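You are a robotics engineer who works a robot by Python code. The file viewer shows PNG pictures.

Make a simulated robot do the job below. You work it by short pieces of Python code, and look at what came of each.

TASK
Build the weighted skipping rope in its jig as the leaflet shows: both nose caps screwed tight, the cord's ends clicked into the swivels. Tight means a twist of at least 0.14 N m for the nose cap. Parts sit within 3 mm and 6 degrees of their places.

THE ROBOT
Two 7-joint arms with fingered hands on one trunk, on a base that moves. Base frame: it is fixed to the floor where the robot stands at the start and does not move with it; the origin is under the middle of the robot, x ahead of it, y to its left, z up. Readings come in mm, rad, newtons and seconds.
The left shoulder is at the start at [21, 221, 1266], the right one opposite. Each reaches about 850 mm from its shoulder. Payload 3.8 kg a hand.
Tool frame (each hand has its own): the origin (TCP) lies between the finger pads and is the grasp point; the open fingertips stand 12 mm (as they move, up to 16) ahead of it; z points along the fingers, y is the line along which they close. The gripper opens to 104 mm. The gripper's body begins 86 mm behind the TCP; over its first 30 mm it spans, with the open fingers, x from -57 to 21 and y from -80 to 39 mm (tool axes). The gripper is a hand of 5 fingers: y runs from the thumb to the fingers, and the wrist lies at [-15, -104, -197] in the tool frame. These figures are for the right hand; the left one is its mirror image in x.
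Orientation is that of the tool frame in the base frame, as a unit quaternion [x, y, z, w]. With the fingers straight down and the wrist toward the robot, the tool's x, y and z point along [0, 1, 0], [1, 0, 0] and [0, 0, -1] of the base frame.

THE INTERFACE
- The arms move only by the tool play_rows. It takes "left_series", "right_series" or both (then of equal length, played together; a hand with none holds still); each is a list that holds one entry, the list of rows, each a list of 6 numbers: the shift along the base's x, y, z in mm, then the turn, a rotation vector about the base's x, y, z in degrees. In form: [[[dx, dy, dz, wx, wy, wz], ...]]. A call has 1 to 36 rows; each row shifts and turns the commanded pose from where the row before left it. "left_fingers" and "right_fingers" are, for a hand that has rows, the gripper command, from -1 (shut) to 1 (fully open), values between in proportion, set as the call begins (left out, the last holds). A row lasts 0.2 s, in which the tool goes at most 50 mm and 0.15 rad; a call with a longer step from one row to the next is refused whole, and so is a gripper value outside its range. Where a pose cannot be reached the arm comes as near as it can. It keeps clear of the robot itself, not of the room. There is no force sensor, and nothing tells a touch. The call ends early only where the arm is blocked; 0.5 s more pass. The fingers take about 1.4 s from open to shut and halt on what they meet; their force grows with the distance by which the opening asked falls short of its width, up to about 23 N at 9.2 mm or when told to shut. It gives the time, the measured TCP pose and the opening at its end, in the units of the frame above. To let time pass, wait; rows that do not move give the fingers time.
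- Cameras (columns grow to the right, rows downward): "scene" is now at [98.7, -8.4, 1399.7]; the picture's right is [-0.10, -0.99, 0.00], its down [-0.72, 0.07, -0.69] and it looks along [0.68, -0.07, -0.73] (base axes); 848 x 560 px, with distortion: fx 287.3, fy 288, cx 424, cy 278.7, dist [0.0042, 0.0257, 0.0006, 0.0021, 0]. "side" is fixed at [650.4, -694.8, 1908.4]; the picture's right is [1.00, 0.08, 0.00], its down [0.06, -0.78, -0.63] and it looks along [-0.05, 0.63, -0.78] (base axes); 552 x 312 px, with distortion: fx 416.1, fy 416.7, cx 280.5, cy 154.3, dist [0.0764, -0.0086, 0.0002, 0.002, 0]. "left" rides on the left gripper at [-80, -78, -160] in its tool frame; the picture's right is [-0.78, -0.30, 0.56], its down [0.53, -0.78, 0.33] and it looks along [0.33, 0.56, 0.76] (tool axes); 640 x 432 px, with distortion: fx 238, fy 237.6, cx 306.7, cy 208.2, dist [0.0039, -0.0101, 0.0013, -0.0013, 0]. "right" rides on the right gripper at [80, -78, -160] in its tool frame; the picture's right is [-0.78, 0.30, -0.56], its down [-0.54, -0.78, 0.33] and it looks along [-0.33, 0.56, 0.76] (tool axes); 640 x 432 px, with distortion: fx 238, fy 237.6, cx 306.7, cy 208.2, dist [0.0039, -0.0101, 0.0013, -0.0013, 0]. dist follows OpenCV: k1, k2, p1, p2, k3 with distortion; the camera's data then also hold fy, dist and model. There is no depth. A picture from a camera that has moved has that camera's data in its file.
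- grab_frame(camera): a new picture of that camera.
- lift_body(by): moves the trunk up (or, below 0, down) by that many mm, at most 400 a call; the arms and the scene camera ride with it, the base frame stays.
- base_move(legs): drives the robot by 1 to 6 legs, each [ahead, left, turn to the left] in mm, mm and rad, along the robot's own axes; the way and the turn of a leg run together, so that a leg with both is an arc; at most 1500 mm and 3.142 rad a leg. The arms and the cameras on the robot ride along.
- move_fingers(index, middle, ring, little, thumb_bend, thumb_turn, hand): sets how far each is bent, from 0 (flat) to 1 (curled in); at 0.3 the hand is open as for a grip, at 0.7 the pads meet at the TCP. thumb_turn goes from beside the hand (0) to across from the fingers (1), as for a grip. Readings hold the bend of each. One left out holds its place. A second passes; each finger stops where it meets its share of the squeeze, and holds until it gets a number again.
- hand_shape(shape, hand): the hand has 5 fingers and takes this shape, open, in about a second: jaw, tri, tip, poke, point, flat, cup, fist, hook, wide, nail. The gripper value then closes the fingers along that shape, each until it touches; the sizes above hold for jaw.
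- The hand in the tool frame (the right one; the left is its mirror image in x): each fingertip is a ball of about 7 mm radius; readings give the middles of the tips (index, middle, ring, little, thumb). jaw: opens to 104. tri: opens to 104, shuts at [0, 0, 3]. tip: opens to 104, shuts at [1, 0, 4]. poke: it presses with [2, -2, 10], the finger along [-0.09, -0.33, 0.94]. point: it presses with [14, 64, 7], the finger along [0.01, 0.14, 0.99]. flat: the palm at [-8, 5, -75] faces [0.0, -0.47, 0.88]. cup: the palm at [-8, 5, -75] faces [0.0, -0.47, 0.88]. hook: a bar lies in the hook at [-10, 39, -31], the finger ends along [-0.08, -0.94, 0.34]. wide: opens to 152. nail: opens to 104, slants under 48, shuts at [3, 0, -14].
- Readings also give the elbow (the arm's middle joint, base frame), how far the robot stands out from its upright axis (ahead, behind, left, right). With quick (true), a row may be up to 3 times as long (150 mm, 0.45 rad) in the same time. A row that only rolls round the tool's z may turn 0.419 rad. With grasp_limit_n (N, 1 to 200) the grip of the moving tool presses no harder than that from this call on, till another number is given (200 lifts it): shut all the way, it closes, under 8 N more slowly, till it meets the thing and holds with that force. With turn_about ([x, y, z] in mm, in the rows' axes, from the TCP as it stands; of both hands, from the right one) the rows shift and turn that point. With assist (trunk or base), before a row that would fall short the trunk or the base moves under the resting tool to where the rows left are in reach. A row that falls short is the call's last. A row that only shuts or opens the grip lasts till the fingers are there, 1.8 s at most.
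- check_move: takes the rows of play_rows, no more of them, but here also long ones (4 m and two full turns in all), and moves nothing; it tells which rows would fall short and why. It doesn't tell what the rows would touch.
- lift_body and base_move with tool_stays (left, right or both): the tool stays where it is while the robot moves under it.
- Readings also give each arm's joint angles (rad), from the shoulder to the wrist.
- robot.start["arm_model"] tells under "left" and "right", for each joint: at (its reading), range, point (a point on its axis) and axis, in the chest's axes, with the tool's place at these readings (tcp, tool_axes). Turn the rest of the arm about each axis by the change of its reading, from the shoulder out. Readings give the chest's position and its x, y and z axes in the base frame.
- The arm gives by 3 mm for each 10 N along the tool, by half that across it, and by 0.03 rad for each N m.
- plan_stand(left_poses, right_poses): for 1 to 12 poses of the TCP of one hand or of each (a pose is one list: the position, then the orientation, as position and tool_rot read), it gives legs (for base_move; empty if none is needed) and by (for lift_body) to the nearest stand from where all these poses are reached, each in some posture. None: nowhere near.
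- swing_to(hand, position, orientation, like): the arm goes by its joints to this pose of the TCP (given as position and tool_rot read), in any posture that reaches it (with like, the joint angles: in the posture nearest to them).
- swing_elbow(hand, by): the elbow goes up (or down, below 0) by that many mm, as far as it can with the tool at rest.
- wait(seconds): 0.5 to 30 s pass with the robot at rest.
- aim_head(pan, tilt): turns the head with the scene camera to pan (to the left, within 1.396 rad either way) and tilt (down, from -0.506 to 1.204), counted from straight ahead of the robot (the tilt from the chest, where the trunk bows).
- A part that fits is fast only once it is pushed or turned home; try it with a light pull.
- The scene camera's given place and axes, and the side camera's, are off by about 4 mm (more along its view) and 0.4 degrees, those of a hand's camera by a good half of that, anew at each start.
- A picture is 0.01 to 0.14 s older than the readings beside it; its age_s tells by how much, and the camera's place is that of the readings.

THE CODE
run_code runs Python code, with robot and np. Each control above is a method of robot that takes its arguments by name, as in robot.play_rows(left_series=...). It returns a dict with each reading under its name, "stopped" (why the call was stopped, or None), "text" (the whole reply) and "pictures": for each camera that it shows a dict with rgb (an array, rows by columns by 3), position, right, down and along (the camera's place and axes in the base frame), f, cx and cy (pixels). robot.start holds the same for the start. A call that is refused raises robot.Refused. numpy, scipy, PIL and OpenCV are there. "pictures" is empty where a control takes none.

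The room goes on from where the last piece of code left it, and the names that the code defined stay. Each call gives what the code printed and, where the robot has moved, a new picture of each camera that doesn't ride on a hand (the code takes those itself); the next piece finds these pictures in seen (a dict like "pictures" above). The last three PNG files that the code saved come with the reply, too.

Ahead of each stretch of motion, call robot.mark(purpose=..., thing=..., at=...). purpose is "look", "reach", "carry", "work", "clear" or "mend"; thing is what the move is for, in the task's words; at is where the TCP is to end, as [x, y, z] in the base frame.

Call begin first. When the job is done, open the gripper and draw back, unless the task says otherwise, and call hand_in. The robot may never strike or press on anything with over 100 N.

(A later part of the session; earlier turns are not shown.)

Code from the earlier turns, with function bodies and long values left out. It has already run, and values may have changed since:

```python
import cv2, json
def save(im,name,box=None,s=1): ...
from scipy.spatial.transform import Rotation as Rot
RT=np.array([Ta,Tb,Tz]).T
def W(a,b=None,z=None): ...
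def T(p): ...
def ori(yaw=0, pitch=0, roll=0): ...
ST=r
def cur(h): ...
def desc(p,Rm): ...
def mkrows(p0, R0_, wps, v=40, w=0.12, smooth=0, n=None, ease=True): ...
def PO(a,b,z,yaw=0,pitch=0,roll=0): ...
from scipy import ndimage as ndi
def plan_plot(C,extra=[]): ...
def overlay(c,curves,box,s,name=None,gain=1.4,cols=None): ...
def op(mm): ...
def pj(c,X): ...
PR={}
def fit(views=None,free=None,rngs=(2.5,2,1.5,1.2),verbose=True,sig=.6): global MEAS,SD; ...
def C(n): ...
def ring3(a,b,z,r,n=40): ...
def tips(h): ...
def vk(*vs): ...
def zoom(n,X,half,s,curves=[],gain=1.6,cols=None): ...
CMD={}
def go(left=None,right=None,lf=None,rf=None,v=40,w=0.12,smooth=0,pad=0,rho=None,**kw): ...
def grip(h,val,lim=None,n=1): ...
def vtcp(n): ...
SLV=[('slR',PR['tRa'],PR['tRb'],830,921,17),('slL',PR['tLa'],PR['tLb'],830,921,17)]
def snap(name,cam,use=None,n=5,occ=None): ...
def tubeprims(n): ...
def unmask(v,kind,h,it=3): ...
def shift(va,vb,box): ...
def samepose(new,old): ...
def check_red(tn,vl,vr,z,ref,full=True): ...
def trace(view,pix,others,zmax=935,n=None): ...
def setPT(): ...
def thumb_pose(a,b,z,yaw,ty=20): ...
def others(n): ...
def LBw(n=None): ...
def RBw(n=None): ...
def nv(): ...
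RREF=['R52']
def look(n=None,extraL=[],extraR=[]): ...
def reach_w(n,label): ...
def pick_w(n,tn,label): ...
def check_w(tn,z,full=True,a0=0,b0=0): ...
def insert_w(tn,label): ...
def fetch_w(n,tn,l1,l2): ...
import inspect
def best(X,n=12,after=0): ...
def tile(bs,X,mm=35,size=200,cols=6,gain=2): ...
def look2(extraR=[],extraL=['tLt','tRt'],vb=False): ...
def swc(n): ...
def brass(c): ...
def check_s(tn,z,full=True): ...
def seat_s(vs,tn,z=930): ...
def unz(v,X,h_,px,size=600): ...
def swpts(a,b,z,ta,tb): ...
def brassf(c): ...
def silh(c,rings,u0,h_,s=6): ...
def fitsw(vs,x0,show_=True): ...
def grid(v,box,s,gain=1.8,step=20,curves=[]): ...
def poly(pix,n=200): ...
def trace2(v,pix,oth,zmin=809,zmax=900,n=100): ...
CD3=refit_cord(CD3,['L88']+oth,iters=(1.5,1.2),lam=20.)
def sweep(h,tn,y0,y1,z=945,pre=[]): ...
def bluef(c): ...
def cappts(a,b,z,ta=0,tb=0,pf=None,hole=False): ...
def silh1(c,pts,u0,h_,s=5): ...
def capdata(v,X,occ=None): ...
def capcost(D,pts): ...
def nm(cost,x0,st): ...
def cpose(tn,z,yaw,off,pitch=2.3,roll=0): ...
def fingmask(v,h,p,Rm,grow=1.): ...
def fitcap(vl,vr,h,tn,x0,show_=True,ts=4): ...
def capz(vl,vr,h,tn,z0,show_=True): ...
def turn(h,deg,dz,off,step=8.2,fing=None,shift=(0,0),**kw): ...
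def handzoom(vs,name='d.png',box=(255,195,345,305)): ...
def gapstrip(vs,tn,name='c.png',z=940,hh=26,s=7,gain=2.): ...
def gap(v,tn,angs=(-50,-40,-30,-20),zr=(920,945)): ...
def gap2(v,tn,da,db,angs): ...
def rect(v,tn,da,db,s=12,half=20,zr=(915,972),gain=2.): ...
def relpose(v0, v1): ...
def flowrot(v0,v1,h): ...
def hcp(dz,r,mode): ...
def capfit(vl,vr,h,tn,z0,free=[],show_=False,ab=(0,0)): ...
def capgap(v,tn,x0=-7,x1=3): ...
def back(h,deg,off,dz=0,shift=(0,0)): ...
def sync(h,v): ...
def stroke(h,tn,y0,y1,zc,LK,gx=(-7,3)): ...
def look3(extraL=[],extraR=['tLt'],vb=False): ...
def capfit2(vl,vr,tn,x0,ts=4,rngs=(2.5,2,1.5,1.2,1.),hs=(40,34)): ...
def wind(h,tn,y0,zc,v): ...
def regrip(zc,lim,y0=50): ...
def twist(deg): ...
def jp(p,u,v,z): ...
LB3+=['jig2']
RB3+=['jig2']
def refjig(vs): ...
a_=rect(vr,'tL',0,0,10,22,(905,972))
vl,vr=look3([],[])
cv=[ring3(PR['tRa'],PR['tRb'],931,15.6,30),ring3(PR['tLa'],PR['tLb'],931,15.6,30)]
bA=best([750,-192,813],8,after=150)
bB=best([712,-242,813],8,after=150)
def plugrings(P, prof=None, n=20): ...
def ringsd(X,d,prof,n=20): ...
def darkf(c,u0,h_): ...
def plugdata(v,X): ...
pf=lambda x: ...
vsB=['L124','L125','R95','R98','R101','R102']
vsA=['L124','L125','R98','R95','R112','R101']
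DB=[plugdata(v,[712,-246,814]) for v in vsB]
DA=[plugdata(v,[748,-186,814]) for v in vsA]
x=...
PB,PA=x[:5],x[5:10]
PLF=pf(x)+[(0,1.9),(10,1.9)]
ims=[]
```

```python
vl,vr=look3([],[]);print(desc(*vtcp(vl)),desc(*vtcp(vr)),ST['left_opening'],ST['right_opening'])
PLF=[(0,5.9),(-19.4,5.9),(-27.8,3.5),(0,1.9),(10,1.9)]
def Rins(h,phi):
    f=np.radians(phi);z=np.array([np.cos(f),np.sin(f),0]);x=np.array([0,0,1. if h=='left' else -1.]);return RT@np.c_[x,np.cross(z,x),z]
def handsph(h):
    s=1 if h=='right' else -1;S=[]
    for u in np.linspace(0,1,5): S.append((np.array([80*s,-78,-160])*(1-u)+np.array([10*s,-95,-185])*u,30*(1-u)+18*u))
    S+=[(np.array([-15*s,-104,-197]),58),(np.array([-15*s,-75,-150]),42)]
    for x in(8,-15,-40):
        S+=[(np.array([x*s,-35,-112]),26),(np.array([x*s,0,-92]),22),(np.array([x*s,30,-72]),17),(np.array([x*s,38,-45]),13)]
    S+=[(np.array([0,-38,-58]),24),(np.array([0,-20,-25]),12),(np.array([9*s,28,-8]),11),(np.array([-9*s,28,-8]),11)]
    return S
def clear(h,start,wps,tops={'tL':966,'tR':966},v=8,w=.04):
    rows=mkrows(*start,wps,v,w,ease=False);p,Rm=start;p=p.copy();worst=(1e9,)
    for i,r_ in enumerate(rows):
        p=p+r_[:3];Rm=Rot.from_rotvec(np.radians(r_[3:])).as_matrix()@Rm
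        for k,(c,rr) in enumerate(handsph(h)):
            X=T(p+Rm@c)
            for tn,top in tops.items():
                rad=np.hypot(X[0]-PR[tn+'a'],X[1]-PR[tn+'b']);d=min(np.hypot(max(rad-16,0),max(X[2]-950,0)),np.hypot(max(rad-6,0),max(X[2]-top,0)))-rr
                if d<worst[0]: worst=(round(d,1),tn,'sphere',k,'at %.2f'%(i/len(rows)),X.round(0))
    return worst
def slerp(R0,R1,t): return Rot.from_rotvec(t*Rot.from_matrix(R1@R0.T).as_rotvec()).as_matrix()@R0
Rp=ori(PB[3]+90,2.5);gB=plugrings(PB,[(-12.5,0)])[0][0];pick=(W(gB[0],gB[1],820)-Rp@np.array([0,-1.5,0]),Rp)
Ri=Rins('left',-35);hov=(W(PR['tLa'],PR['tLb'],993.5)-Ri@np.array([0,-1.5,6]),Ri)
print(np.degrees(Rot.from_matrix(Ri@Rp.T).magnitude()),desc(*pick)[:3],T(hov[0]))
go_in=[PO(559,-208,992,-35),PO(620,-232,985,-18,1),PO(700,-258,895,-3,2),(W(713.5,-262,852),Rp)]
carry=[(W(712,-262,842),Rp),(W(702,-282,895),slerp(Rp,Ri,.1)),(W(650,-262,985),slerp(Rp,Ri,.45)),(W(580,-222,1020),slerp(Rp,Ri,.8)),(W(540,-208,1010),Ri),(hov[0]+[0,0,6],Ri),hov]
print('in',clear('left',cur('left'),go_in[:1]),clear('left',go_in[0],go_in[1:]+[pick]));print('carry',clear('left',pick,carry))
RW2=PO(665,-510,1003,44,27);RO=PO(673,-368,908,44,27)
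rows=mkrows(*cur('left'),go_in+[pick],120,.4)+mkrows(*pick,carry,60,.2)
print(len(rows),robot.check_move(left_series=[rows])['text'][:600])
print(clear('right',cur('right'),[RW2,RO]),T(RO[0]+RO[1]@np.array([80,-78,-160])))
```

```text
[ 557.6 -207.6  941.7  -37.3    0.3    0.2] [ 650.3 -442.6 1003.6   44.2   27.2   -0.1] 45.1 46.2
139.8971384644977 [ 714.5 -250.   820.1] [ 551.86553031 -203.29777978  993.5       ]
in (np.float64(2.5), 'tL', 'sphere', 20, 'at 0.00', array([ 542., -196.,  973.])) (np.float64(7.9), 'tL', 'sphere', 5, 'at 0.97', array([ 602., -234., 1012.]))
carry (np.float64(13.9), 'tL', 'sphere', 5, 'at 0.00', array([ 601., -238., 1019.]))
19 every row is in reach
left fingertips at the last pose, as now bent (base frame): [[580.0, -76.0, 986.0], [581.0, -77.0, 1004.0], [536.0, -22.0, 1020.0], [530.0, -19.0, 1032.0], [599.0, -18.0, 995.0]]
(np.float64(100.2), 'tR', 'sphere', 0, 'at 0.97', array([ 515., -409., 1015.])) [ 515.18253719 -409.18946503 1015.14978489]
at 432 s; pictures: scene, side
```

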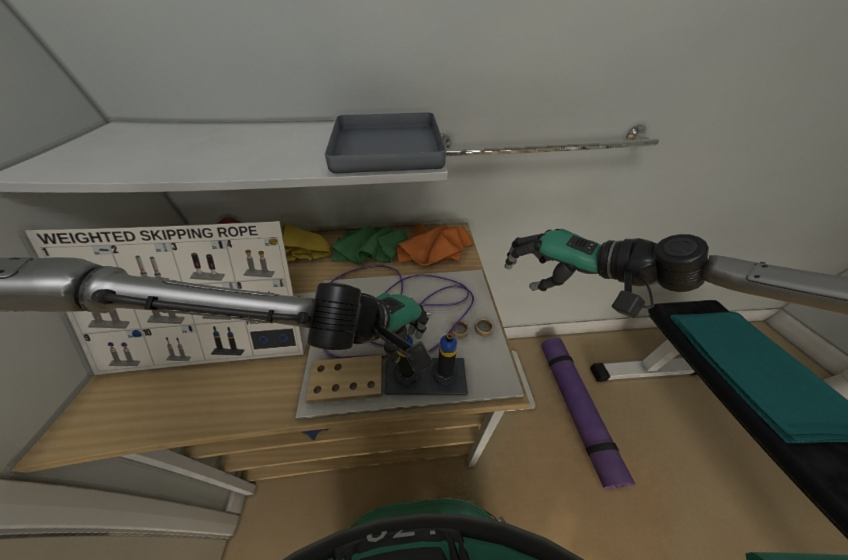

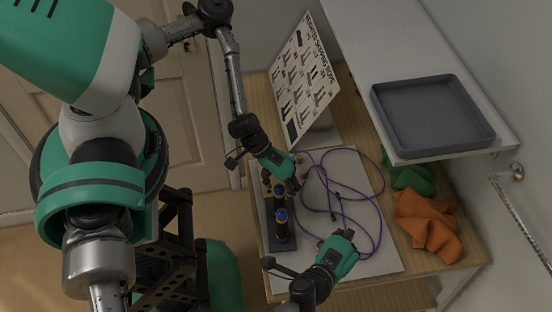

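```python
import inspect
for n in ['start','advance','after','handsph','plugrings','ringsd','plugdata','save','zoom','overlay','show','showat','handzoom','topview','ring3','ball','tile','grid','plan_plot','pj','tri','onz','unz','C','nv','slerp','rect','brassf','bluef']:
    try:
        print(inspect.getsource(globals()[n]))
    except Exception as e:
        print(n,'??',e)
print('pick',desc(*pick));print('hov',desc(*hov))
for w_ in go_in: print('in',desc(*w_))
for w_ in carry: print('carry',desc(*w_), T(w_[1][:,0]).round(2))
print(PLF,PB,PA)
print({h:desc(*CMD[h]) for h in CMD})
print(ST['left_fingertips'],ST['right_fingertips'])
```

```text
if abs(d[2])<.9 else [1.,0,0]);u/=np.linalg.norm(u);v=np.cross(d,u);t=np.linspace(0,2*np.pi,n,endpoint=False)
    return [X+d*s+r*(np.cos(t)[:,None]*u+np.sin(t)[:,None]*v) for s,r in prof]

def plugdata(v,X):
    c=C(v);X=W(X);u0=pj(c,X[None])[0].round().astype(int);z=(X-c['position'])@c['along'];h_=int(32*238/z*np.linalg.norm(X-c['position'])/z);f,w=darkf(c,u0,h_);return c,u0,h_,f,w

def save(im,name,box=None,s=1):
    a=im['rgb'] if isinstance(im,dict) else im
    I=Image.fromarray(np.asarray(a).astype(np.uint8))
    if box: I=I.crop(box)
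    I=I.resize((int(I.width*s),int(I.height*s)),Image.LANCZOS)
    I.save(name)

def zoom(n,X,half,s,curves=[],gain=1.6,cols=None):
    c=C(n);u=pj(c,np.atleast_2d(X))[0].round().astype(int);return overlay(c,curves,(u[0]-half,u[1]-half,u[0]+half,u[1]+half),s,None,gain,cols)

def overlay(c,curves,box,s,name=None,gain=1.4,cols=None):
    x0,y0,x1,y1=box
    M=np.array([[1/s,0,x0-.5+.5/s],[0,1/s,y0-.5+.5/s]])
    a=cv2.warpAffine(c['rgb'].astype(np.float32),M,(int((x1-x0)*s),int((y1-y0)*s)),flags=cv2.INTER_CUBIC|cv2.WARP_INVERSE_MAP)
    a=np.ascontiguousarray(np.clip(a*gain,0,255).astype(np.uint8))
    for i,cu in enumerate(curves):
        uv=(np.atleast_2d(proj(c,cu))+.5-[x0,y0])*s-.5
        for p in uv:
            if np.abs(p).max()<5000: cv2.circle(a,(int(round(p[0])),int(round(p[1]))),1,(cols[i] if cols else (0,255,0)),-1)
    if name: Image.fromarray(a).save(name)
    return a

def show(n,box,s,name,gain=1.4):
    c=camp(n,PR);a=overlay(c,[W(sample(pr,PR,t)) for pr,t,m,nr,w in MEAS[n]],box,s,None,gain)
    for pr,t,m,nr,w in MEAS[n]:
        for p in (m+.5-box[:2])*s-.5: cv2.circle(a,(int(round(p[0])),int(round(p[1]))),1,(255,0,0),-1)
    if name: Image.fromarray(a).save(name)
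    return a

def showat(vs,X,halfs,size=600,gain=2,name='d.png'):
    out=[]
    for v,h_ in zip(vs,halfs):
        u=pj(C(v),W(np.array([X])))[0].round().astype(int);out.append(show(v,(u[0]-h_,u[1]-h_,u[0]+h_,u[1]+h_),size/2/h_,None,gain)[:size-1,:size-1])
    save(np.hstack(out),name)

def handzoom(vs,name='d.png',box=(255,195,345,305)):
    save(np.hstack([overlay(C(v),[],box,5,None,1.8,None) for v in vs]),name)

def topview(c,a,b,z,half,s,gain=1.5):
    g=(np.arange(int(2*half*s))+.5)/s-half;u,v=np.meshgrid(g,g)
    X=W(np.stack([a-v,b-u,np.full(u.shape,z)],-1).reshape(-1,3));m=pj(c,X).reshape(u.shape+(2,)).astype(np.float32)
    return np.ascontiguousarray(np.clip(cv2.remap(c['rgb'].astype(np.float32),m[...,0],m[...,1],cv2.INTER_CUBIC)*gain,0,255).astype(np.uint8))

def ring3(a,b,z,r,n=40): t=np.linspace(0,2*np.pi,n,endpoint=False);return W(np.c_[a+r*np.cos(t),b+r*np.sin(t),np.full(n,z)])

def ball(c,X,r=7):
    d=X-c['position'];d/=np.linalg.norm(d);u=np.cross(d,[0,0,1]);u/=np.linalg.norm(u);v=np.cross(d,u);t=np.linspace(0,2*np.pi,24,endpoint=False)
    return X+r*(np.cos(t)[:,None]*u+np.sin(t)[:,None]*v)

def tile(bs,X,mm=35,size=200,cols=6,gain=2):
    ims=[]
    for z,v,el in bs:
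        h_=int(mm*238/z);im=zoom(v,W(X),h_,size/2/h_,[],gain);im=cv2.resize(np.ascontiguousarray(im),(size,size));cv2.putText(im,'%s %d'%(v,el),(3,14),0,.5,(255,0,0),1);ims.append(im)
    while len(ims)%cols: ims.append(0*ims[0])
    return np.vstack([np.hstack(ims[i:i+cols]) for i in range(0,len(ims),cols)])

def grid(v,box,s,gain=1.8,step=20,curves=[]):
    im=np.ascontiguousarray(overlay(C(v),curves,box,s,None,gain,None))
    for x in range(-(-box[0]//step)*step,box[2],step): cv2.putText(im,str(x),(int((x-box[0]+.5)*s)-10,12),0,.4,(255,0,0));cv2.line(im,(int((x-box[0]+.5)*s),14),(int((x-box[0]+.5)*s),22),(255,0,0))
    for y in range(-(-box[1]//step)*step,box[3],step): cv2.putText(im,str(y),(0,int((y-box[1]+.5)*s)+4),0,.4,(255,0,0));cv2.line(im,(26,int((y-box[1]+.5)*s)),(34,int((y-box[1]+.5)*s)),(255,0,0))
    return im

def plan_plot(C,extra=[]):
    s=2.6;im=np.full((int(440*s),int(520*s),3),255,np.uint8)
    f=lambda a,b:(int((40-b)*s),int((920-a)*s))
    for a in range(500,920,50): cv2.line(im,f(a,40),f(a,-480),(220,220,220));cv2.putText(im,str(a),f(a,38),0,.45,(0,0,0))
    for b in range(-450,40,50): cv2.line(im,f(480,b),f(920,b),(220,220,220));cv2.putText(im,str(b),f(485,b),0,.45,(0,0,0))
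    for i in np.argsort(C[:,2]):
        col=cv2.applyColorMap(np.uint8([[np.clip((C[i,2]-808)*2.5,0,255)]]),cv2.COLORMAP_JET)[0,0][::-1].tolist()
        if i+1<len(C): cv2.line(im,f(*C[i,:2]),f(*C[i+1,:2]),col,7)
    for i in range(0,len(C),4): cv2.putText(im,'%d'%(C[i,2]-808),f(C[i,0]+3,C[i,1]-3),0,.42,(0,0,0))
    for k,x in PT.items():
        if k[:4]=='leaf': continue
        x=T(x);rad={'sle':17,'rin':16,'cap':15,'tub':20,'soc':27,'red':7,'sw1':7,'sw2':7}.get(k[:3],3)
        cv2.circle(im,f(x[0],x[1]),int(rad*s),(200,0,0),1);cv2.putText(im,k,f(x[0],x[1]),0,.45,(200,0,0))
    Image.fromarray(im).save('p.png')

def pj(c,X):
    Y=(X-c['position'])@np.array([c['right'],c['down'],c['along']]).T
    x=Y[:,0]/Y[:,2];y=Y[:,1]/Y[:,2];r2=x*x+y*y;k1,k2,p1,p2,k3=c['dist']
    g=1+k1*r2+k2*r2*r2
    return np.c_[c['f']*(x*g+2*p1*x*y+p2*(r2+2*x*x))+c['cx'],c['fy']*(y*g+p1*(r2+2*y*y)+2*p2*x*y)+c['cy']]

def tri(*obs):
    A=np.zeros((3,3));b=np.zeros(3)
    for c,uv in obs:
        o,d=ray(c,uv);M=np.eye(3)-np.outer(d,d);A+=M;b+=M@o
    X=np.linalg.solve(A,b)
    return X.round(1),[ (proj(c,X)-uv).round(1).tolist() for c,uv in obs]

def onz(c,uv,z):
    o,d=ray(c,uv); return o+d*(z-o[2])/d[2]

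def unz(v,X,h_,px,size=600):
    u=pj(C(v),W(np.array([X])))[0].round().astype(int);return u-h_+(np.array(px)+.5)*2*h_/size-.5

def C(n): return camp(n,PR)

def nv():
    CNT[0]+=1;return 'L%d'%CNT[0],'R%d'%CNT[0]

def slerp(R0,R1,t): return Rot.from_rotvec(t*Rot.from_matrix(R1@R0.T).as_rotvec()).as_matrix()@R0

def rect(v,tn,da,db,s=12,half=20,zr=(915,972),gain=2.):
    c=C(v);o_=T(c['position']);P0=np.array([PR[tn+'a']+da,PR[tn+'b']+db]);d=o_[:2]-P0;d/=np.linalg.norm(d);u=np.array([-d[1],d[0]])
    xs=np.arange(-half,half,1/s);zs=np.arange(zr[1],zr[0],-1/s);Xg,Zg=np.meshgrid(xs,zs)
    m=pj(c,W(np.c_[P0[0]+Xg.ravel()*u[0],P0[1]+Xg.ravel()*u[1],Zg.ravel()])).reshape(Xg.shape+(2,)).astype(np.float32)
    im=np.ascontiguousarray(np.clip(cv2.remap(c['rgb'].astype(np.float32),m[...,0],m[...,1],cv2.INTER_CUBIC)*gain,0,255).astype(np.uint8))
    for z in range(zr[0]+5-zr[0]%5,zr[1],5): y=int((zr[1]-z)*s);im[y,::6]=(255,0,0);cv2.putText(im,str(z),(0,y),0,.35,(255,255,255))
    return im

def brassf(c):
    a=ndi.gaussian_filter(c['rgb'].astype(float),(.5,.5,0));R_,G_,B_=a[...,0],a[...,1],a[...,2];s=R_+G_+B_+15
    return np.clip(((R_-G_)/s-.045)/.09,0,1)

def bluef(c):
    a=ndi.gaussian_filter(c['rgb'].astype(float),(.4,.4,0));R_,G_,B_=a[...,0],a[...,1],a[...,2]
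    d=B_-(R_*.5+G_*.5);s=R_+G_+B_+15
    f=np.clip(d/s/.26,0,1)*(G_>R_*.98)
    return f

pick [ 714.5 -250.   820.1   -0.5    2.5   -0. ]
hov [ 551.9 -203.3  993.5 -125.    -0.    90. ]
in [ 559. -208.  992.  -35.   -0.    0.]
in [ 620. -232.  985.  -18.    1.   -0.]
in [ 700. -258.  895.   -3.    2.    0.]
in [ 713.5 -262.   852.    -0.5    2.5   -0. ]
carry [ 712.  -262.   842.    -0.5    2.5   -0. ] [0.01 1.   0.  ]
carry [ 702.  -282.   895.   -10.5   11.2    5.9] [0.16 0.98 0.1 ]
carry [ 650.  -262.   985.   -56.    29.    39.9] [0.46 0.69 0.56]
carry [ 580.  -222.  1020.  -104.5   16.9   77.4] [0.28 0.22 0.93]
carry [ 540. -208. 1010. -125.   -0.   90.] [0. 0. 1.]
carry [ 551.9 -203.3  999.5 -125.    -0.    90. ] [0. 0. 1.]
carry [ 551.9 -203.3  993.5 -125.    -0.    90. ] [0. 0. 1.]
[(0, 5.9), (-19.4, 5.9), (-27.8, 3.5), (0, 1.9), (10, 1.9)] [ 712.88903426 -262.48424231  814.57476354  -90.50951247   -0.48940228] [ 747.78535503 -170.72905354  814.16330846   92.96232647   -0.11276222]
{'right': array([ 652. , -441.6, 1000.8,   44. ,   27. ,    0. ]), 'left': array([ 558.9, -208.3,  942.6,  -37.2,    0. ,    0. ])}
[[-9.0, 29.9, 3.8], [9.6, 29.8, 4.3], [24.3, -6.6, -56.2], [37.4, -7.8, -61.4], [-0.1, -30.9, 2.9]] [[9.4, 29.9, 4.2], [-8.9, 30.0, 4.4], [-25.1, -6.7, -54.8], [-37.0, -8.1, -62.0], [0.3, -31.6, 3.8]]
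at 432 s; pictures: none, as the robot has not moved
```

```python
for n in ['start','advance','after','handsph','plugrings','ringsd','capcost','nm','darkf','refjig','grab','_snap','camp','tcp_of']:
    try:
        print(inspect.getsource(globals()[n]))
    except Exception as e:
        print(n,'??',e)
print(LB3,RB3)
sc=robot.grab_frame(camera='scene');sd=robot.grab_frame(camera='side')
def pic(r,c): return r['pictures'][c] if 'pictures' in r else r
save(pic(sc,'scene'),'a.png',box=(330,130,680,400),s=3.5)
save(C(vr),'b.png',s=2)
save(C(vl),'c.png',s=2)
```

```text
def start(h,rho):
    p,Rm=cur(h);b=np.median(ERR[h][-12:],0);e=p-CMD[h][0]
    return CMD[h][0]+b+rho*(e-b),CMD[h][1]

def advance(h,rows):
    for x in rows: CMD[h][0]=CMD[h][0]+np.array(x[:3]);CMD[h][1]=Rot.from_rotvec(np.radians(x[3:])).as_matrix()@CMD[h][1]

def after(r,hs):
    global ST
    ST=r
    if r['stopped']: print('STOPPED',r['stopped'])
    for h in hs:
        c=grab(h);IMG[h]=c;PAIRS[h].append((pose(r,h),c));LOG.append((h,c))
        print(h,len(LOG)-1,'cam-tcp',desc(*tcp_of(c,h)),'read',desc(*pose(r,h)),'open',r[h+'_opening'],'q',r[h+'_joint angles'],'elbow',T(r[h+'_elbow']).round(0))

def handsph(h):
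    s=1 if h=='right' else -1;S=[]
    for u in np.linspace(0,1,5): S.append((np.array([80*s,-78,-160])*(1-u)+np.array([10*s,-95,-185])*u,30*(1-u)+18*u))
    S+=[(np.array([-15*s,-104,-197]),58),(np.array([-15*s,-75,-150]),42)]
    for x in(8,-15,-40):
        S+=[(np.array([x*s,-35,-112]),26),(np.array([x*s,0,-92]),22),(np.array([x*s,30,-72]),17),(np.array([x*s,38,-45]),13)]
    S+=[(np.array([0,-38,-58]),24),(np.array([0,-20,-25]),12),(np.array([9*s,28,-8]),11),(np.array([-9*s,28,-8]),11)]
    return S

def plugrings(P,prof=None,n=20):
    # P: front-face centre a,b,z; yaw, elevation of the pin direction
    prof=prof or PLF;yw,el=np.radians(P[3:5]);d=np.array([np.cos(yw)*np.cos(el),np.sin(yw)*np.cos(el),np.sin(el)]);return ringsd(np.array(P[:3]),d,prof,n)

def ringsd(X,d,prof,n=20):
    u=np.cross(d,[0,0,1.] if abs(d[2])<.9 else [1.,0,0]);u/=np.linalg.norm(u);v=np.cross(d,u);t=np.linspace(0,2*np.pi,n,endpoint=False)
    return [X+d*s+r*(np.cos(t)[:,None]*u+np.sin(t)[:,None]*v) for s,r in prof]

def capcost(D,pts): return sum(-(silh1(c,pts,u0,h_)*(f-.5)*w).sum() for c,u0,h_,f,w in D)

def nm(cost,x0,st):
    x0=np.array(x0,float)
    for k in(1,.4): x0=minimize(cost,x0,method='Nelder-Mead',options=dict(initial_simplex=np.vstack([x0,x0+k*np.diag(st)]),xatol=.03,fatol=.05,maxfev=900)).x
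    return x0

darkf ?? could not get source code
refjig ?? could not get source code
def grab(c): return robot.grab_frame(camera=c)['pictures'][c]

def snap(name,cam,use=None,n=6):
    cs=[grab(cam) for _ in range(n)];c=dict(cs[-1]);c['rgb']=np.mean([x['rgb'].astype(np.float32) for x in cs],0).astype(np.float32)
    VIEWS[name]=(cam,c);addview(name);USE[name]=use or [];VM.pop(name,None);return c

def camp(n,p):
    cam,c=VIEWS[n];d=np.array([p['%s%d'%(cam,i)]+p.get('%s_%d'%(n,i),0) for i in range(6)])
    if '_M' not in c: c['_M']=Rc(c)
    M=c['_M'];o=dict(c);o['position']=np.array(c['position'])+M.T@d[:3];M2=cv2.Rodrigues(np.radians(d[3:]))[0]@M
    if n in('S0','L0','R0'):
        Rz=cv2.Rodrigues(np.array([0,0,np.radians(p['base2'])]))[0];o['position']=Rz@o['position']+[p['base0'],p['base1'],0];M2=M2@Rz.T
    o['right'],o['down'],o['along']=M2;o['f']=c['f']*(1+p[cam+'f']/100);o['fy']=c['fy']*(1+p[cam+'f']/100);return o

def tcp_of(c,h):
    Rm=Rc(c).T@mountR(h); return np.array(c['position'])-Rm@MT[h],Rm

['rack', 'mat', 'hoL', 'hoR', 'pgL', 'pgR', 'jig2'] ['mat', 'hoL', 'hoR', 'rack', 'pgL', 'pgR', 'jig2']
at 432 s; pictures: a.png, b.png, c.png
```

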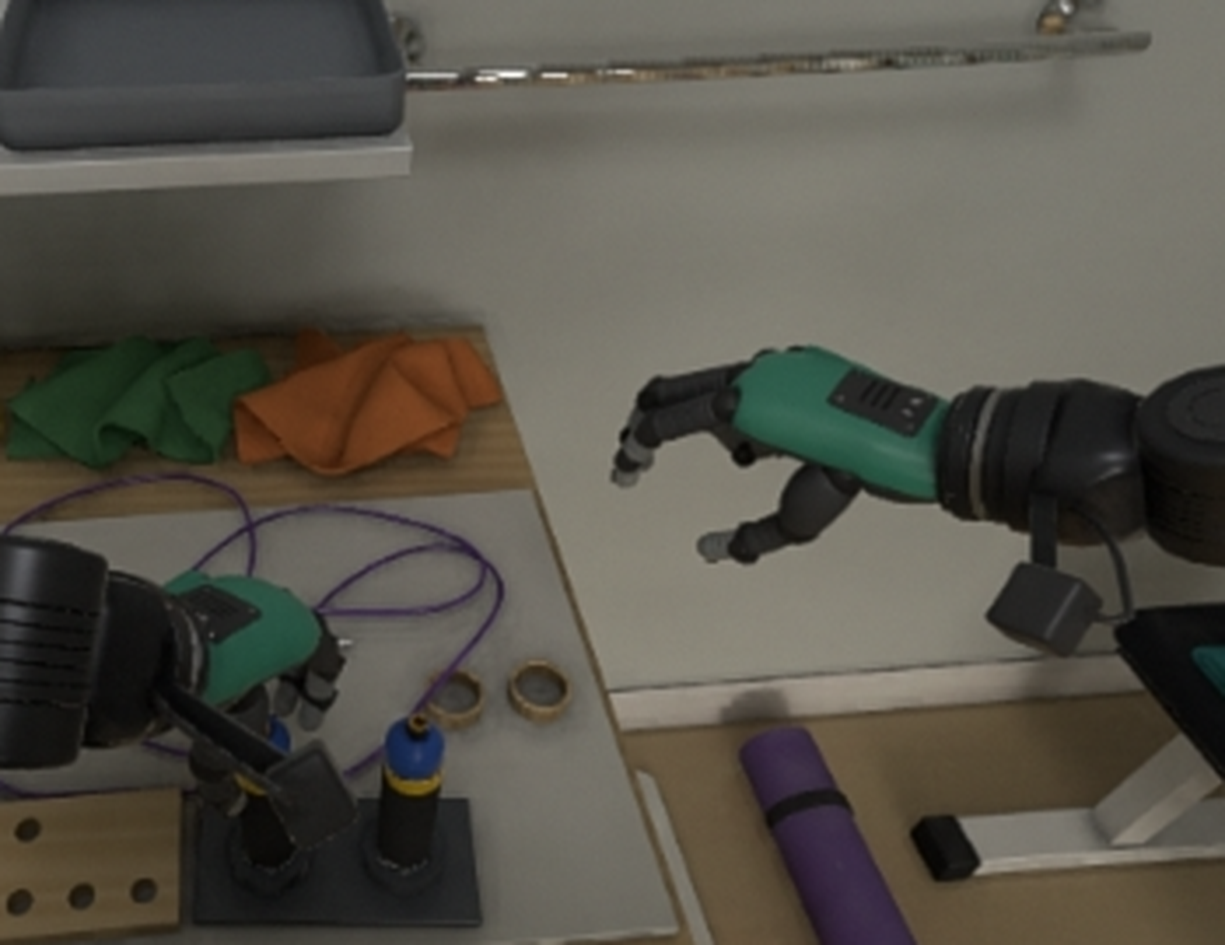

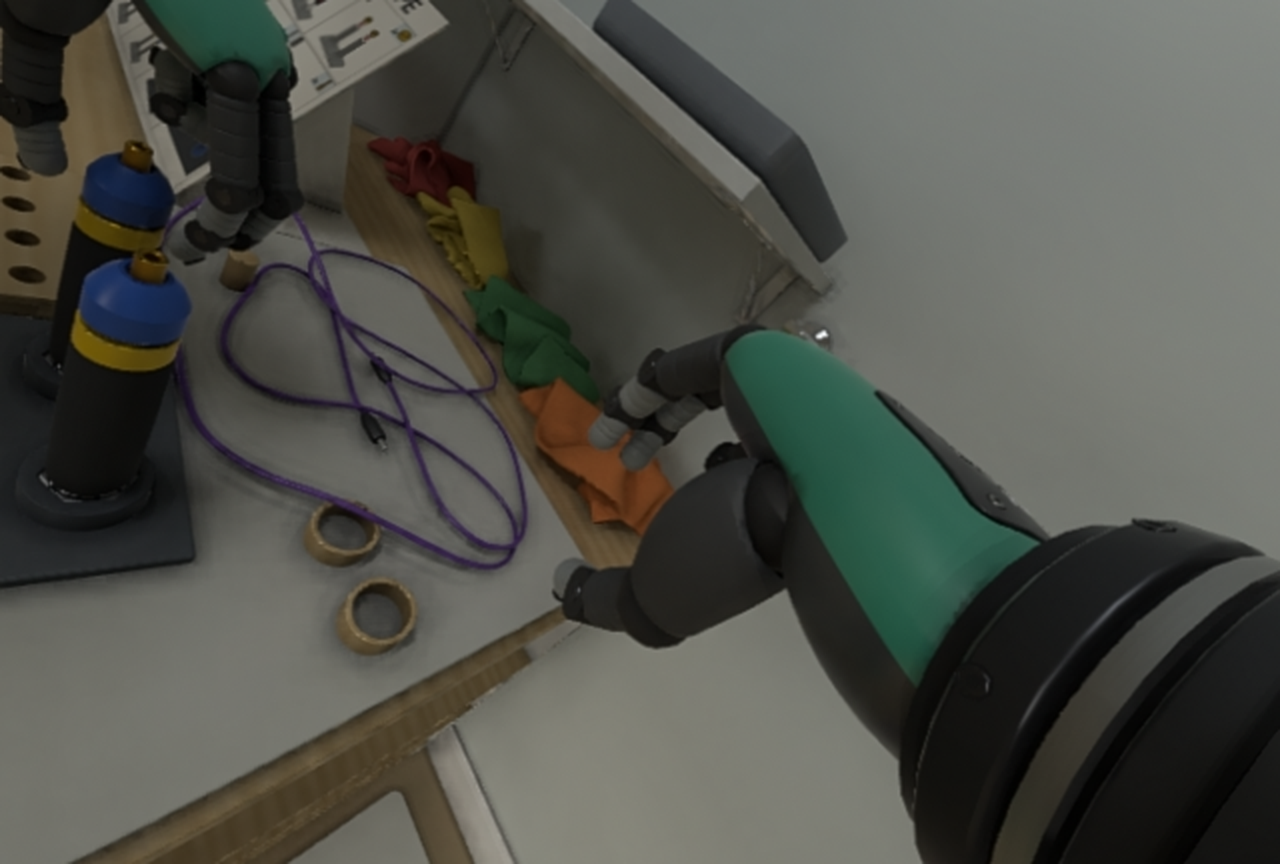

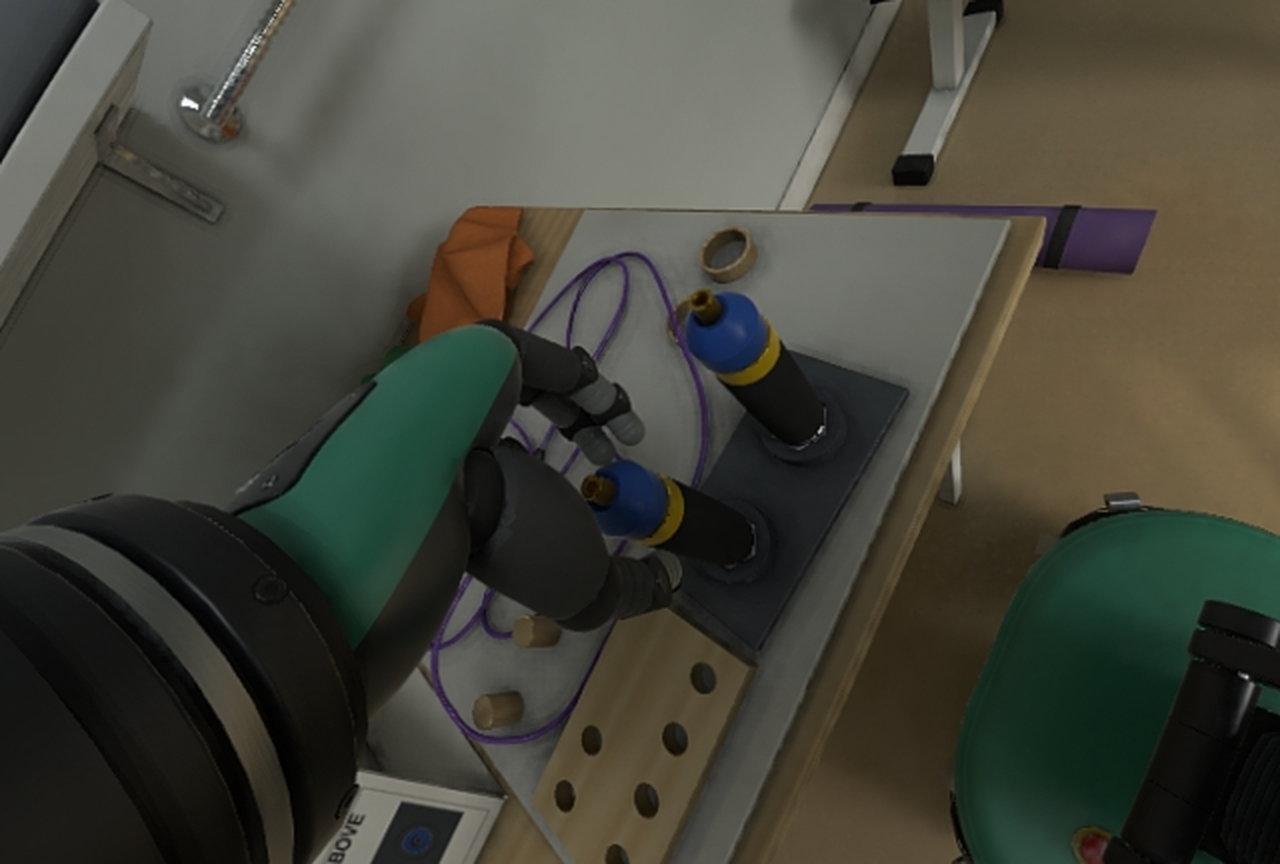

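```python
plan_plot(CD3)
c=C(vr)
save(np.hstack([overlay(c,[],(90,90,290,300),5,None,2.0,None)]),'a.png')
print(len(CD3),np.linalg.norm(np.diff(CD3,axis=0),axis=1).sum())
print(CD3[:14].round(0),CD3[-14:].round(0))
print(clear('left',cur('left'),go_in+[pick]))
print(clear('left',pick,carry))
print(desc(*RW2),desc(*RO))
print(T(Rp[:,0]),T(Rp[:,1]),T(Rp[:,2]))
print(T(Ri[:,0]),T(Ri[:,1]),T(Ri[:,2]))
```

```text
420 2497.5758128733733
[[ 749. -208.  814.]
 [ 749. -213.  815.]
 [ 748. -218.  815.]
 [ 748. -224.  816.]
 [ 747. -229.  816.]
 [ 746. -235.  817.]
 [ 745. -240.  817.]
 [ 744. -246.  817.]
 [ 743. -252.  818.]
 [ 742. -258.  818.]
 [ 741. -263.  818.]
 [ 740. -269.  818.]
 [ 740. -276.  818.]
 [ 739. -282.  817.]] [[ 728. -148.  813.]
 [ 727. -153.  813.]
 [ 727. -159.  812.]
 [ 726. -165.  812.]
 [ 725. -171.  811.]
 [ 724. -176.  811.]
 [ 723. -182.  811.]
 [ 721. -188.  811.]
 [ 720. -194.  811.]
 [ 719. -200.  811.]
 [ 717. -206.  811.]
 [ 716. -212.  812.]
 [ 714. -218.  812.]
 [ 713. -224.  813.]]
(np.float64(2.8), 'tL', 'sphere', 20, 'at 0.00', array([ 542., -196.,  974.]))
(np.float64(13.9), 'tL', 'sphere', 5, 'at 0.00', array([ 601., -238., 1019.]))
[ 665. -510. 1003.   44.   27.    0.] [ 673. -368.  908.   44.   27.    0.]
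[0.00889255 0.99996046 0.        ] [ 0.99900872 -0.00888409  0.04361939] [ 0.04361766 -0.00038789 -0.99904822]
[0. 0. 1.] [-0.57357644 -0.81915204  0.        ] [ 0.81915204 -0.57357644  0.        ]
at 432 s; pictures: p.png, a.png
```

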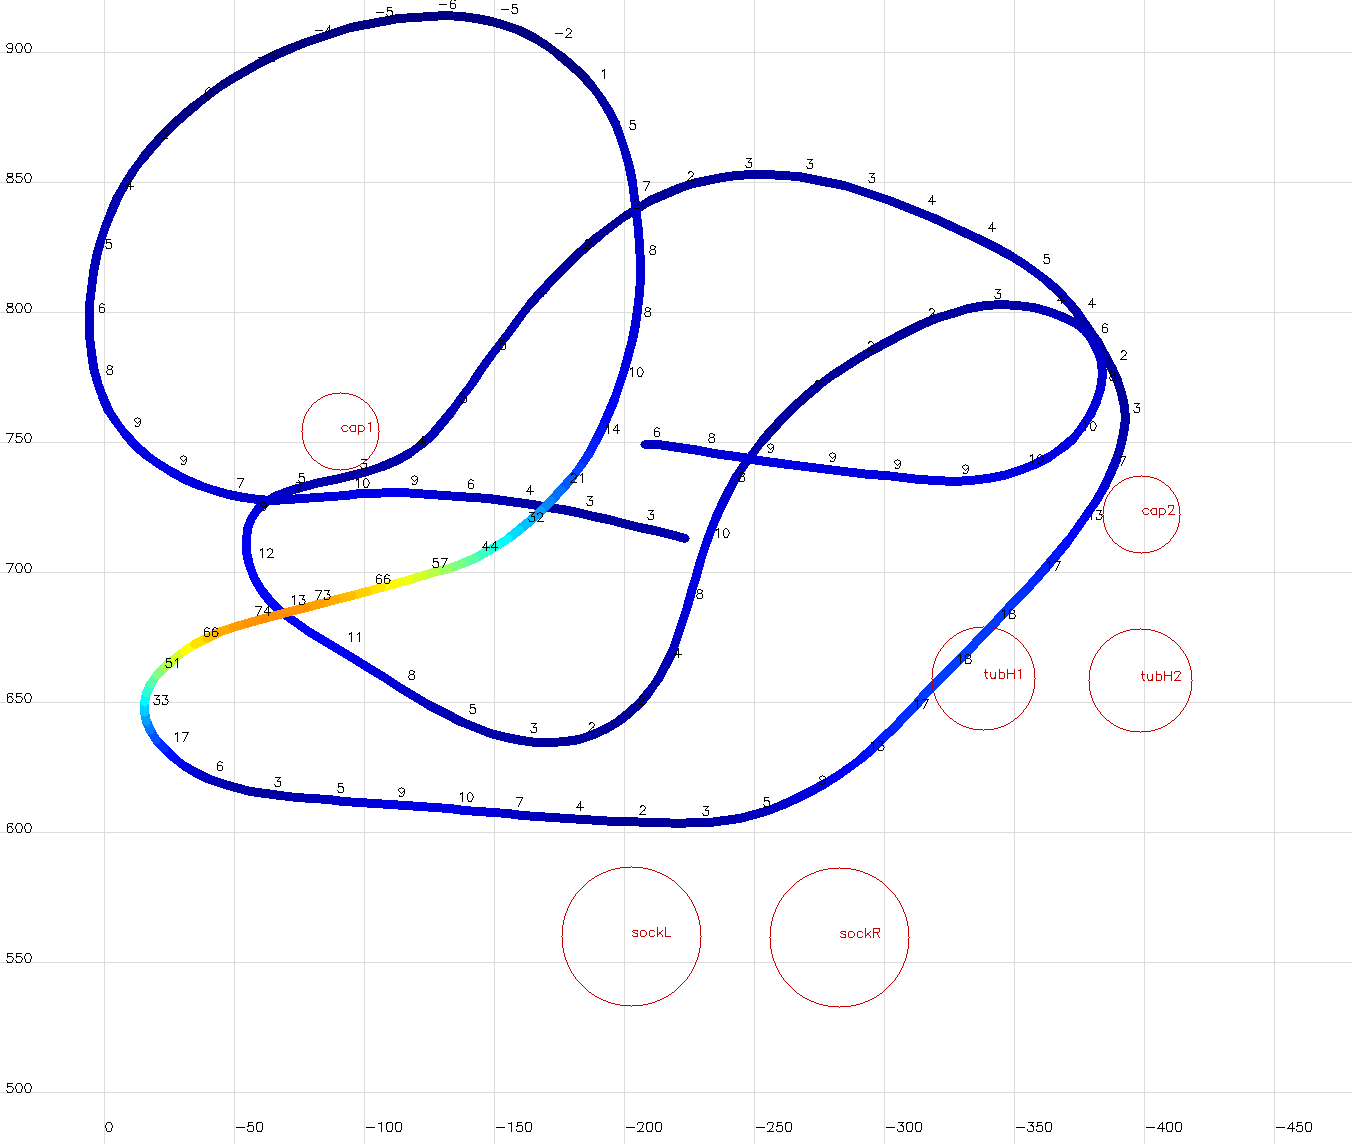

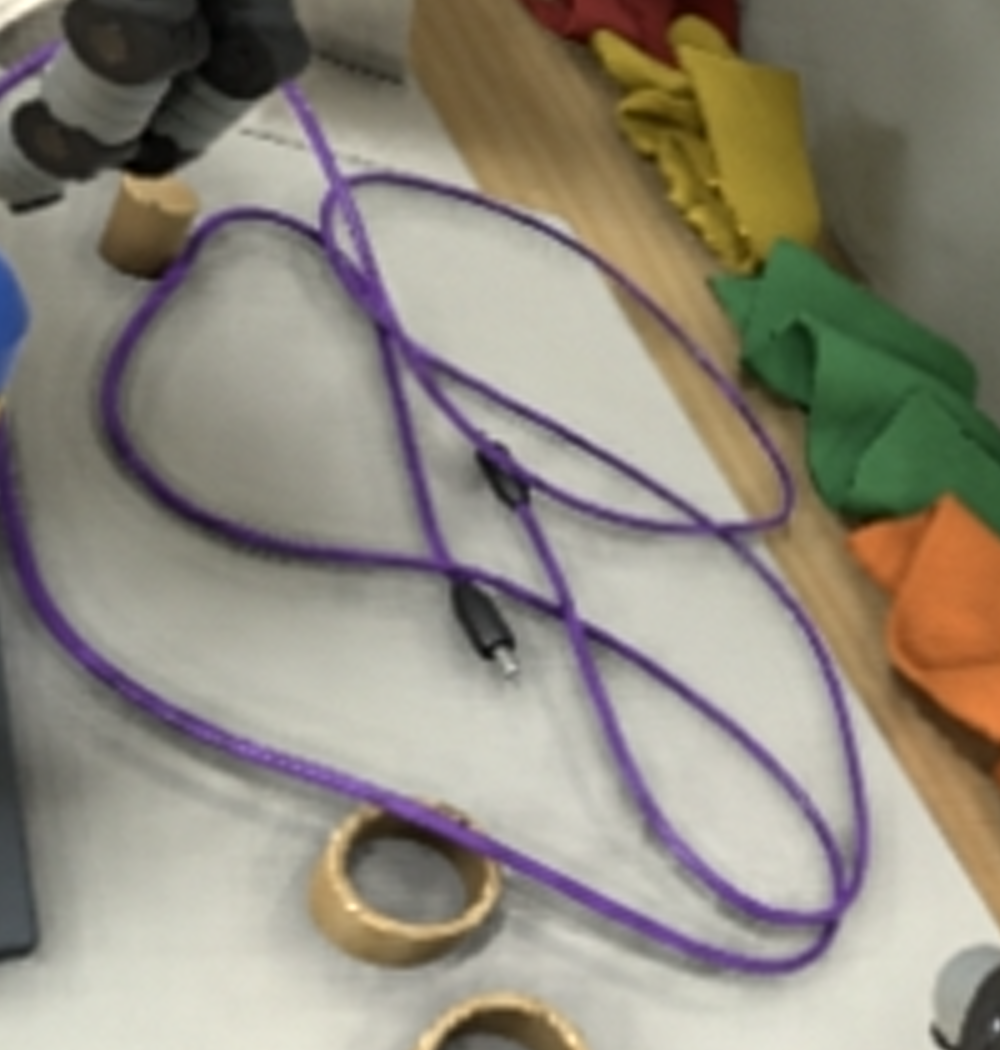

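```python
robot.mark(purpose='reach',thing="cord's end",at=pick[0].round(1).tolist())
sync('left',vl)
r=go(left=go_in,right=[RW2],v=32)
vl,vr=nv();snap(vl,'left',LB3);snap(vr,'right',RB3);fit([vl,vr],free=vk(vl,vr),rngs=(3,2,1.5,1.2));RREF[0]=vr
print(desc(*vtcp(vl)),desc(*vtcp(vr)))
save(C(vl),'a.png',s=2);save(C(vr),'b.png',s=2)
```

```text
left 184 cam-tcp [ 714.3 -262.9  851.7   -0.6    2.6    0.1] read [ 713.9 -260.4  852.5   -0.7    2.6    0.2] open 45.1 q [1.384, 0.117, -1.955, 1.307, 0.663, -1.033, 1.641] elbow [ 483.   28. 1188.]
right 185 cam-tcp [ 664.6 -509.6 1002.8   44.2   27.2   -0.1] read [ 665.2 -511.8 1003.3   44.2   27.2    0. ] open 46.2 q [1.428, 1.51, -1.768, 1.796, 2.758, -0.438, -1.478] elbow [ 245. -711. 1254.]
   err [ 0.8 -0.9 -0.3] [ 0.1 -0.1 -0.1]
   err [-0.4  0.4 -0.2] [ 0.1 -0.2  0.1]
L175 131 mad 0.35 [ 0.1  -0.77 -0.91  0.31  0.12 -0.06]
R175 168 mad 0.23 [-0.05  0.24 -0.6   0.05  0.03  0.04]

[ 713.5 -262.8  852.6   -0.5    2.4    0.3] [ 664.  -510.1 1002.7   44.2   27.2   -0.1]
at 435 s; pictures: scene, side, a.png, b.png
```

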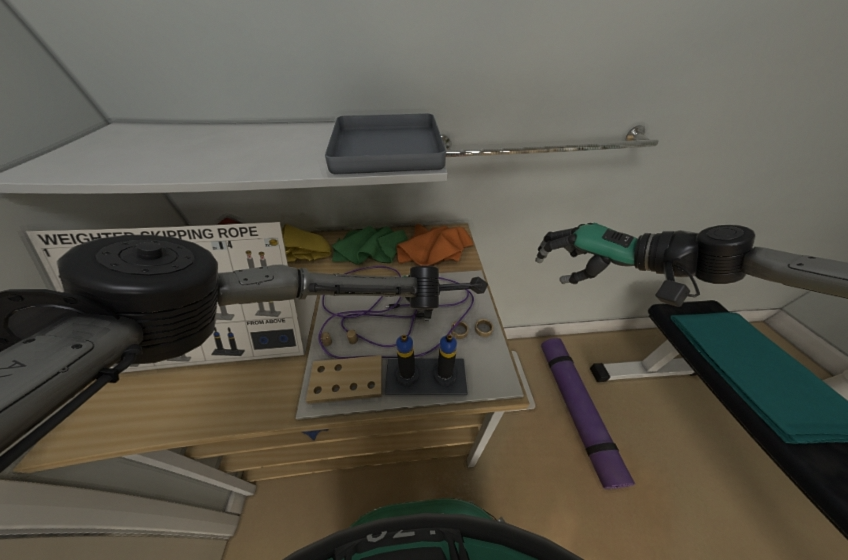

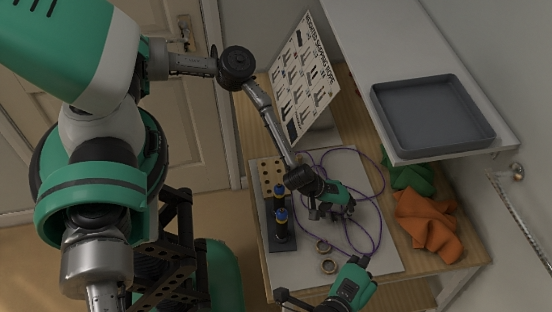

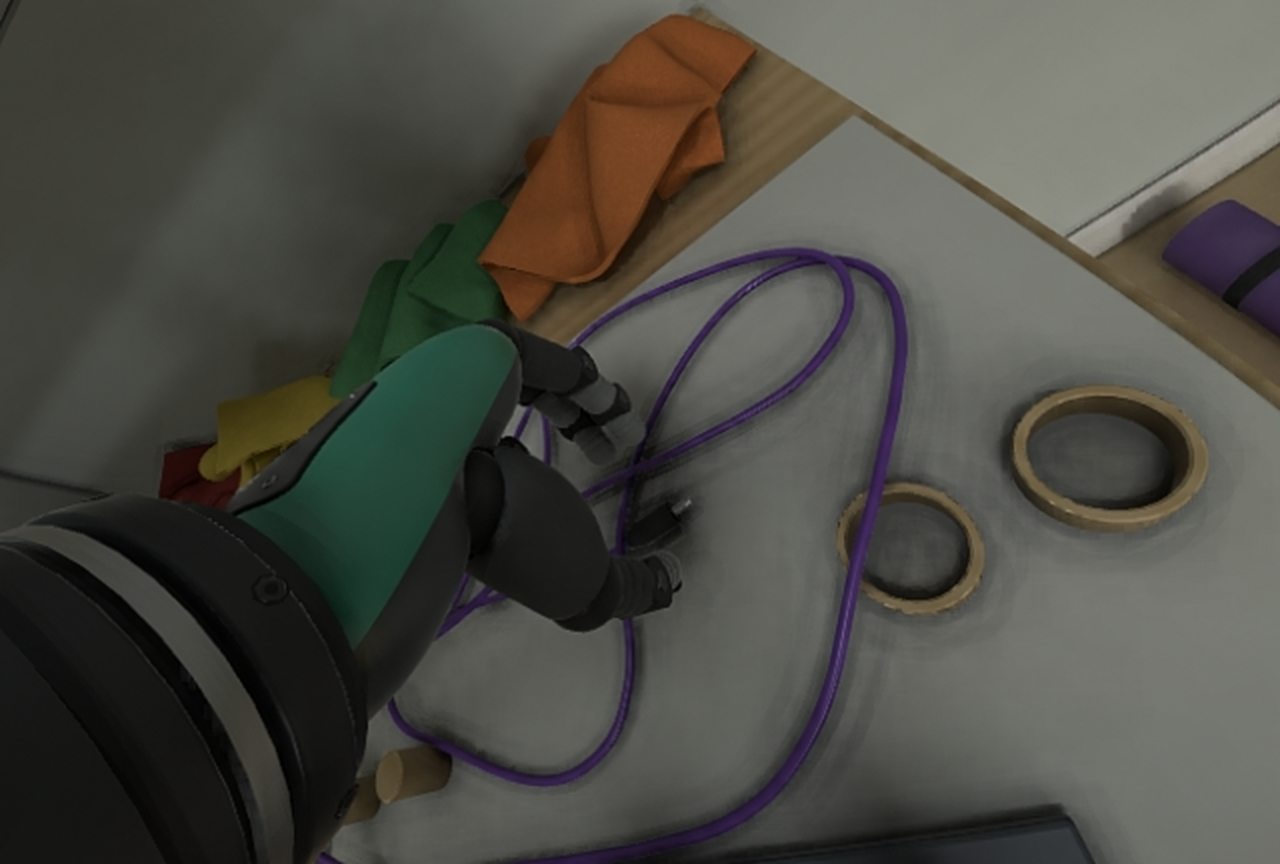

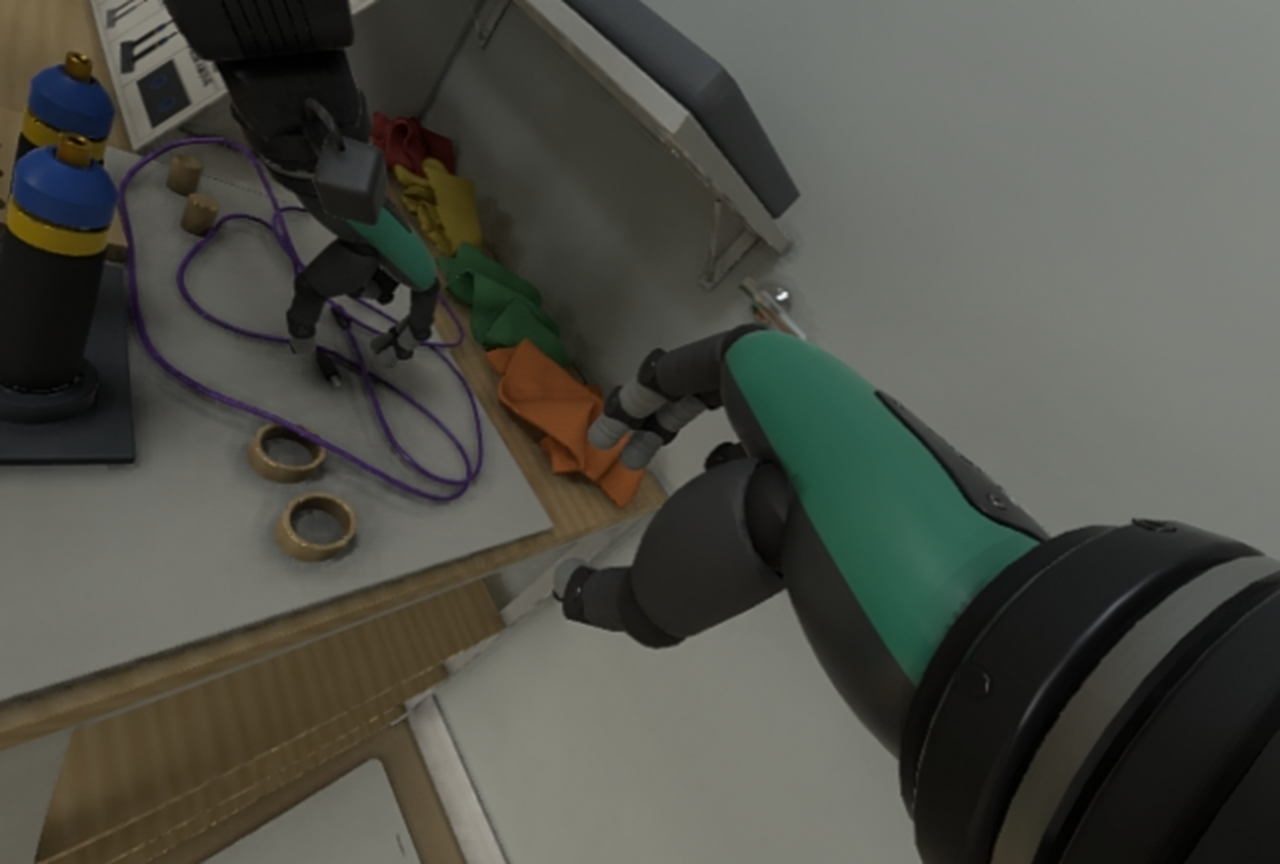

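```python
rg=[W(x) for x in plugrings(PB)]
cd=W(CD3)
save(np.hstack([zoom(vl,W(PB[:3]+[0,10,0]),35,10,rg+[cd],2.5,[(0,255,0)]*5+[(255,0,0)]),zoom(vr,W(PB[:3]+[0,10,0]),25,14,rg+[cd],2.5,[(0,255,0)]*5+[(255,0,0)])]),'a.png')
save(np.hstack([zoom(vl,W(PB[:3]+[0,10,0]),35,10,[],2.8),zoom(vr,W(PB[:3]+[0,10,0]),25,14,[],2.8)]),'b.png')
print(T(tips('left')).round(1))
```

```text
[[ 744.2 -272.2  849.3]
 [ 744.4 -253.6  848.8]
 [ 704.9 -237.9  906.9]
 [ 703.7 -226.5  913.2]
 [ 683.6 -262.6  847.4]]
at 435 s; pictures: a.png, b.png
```

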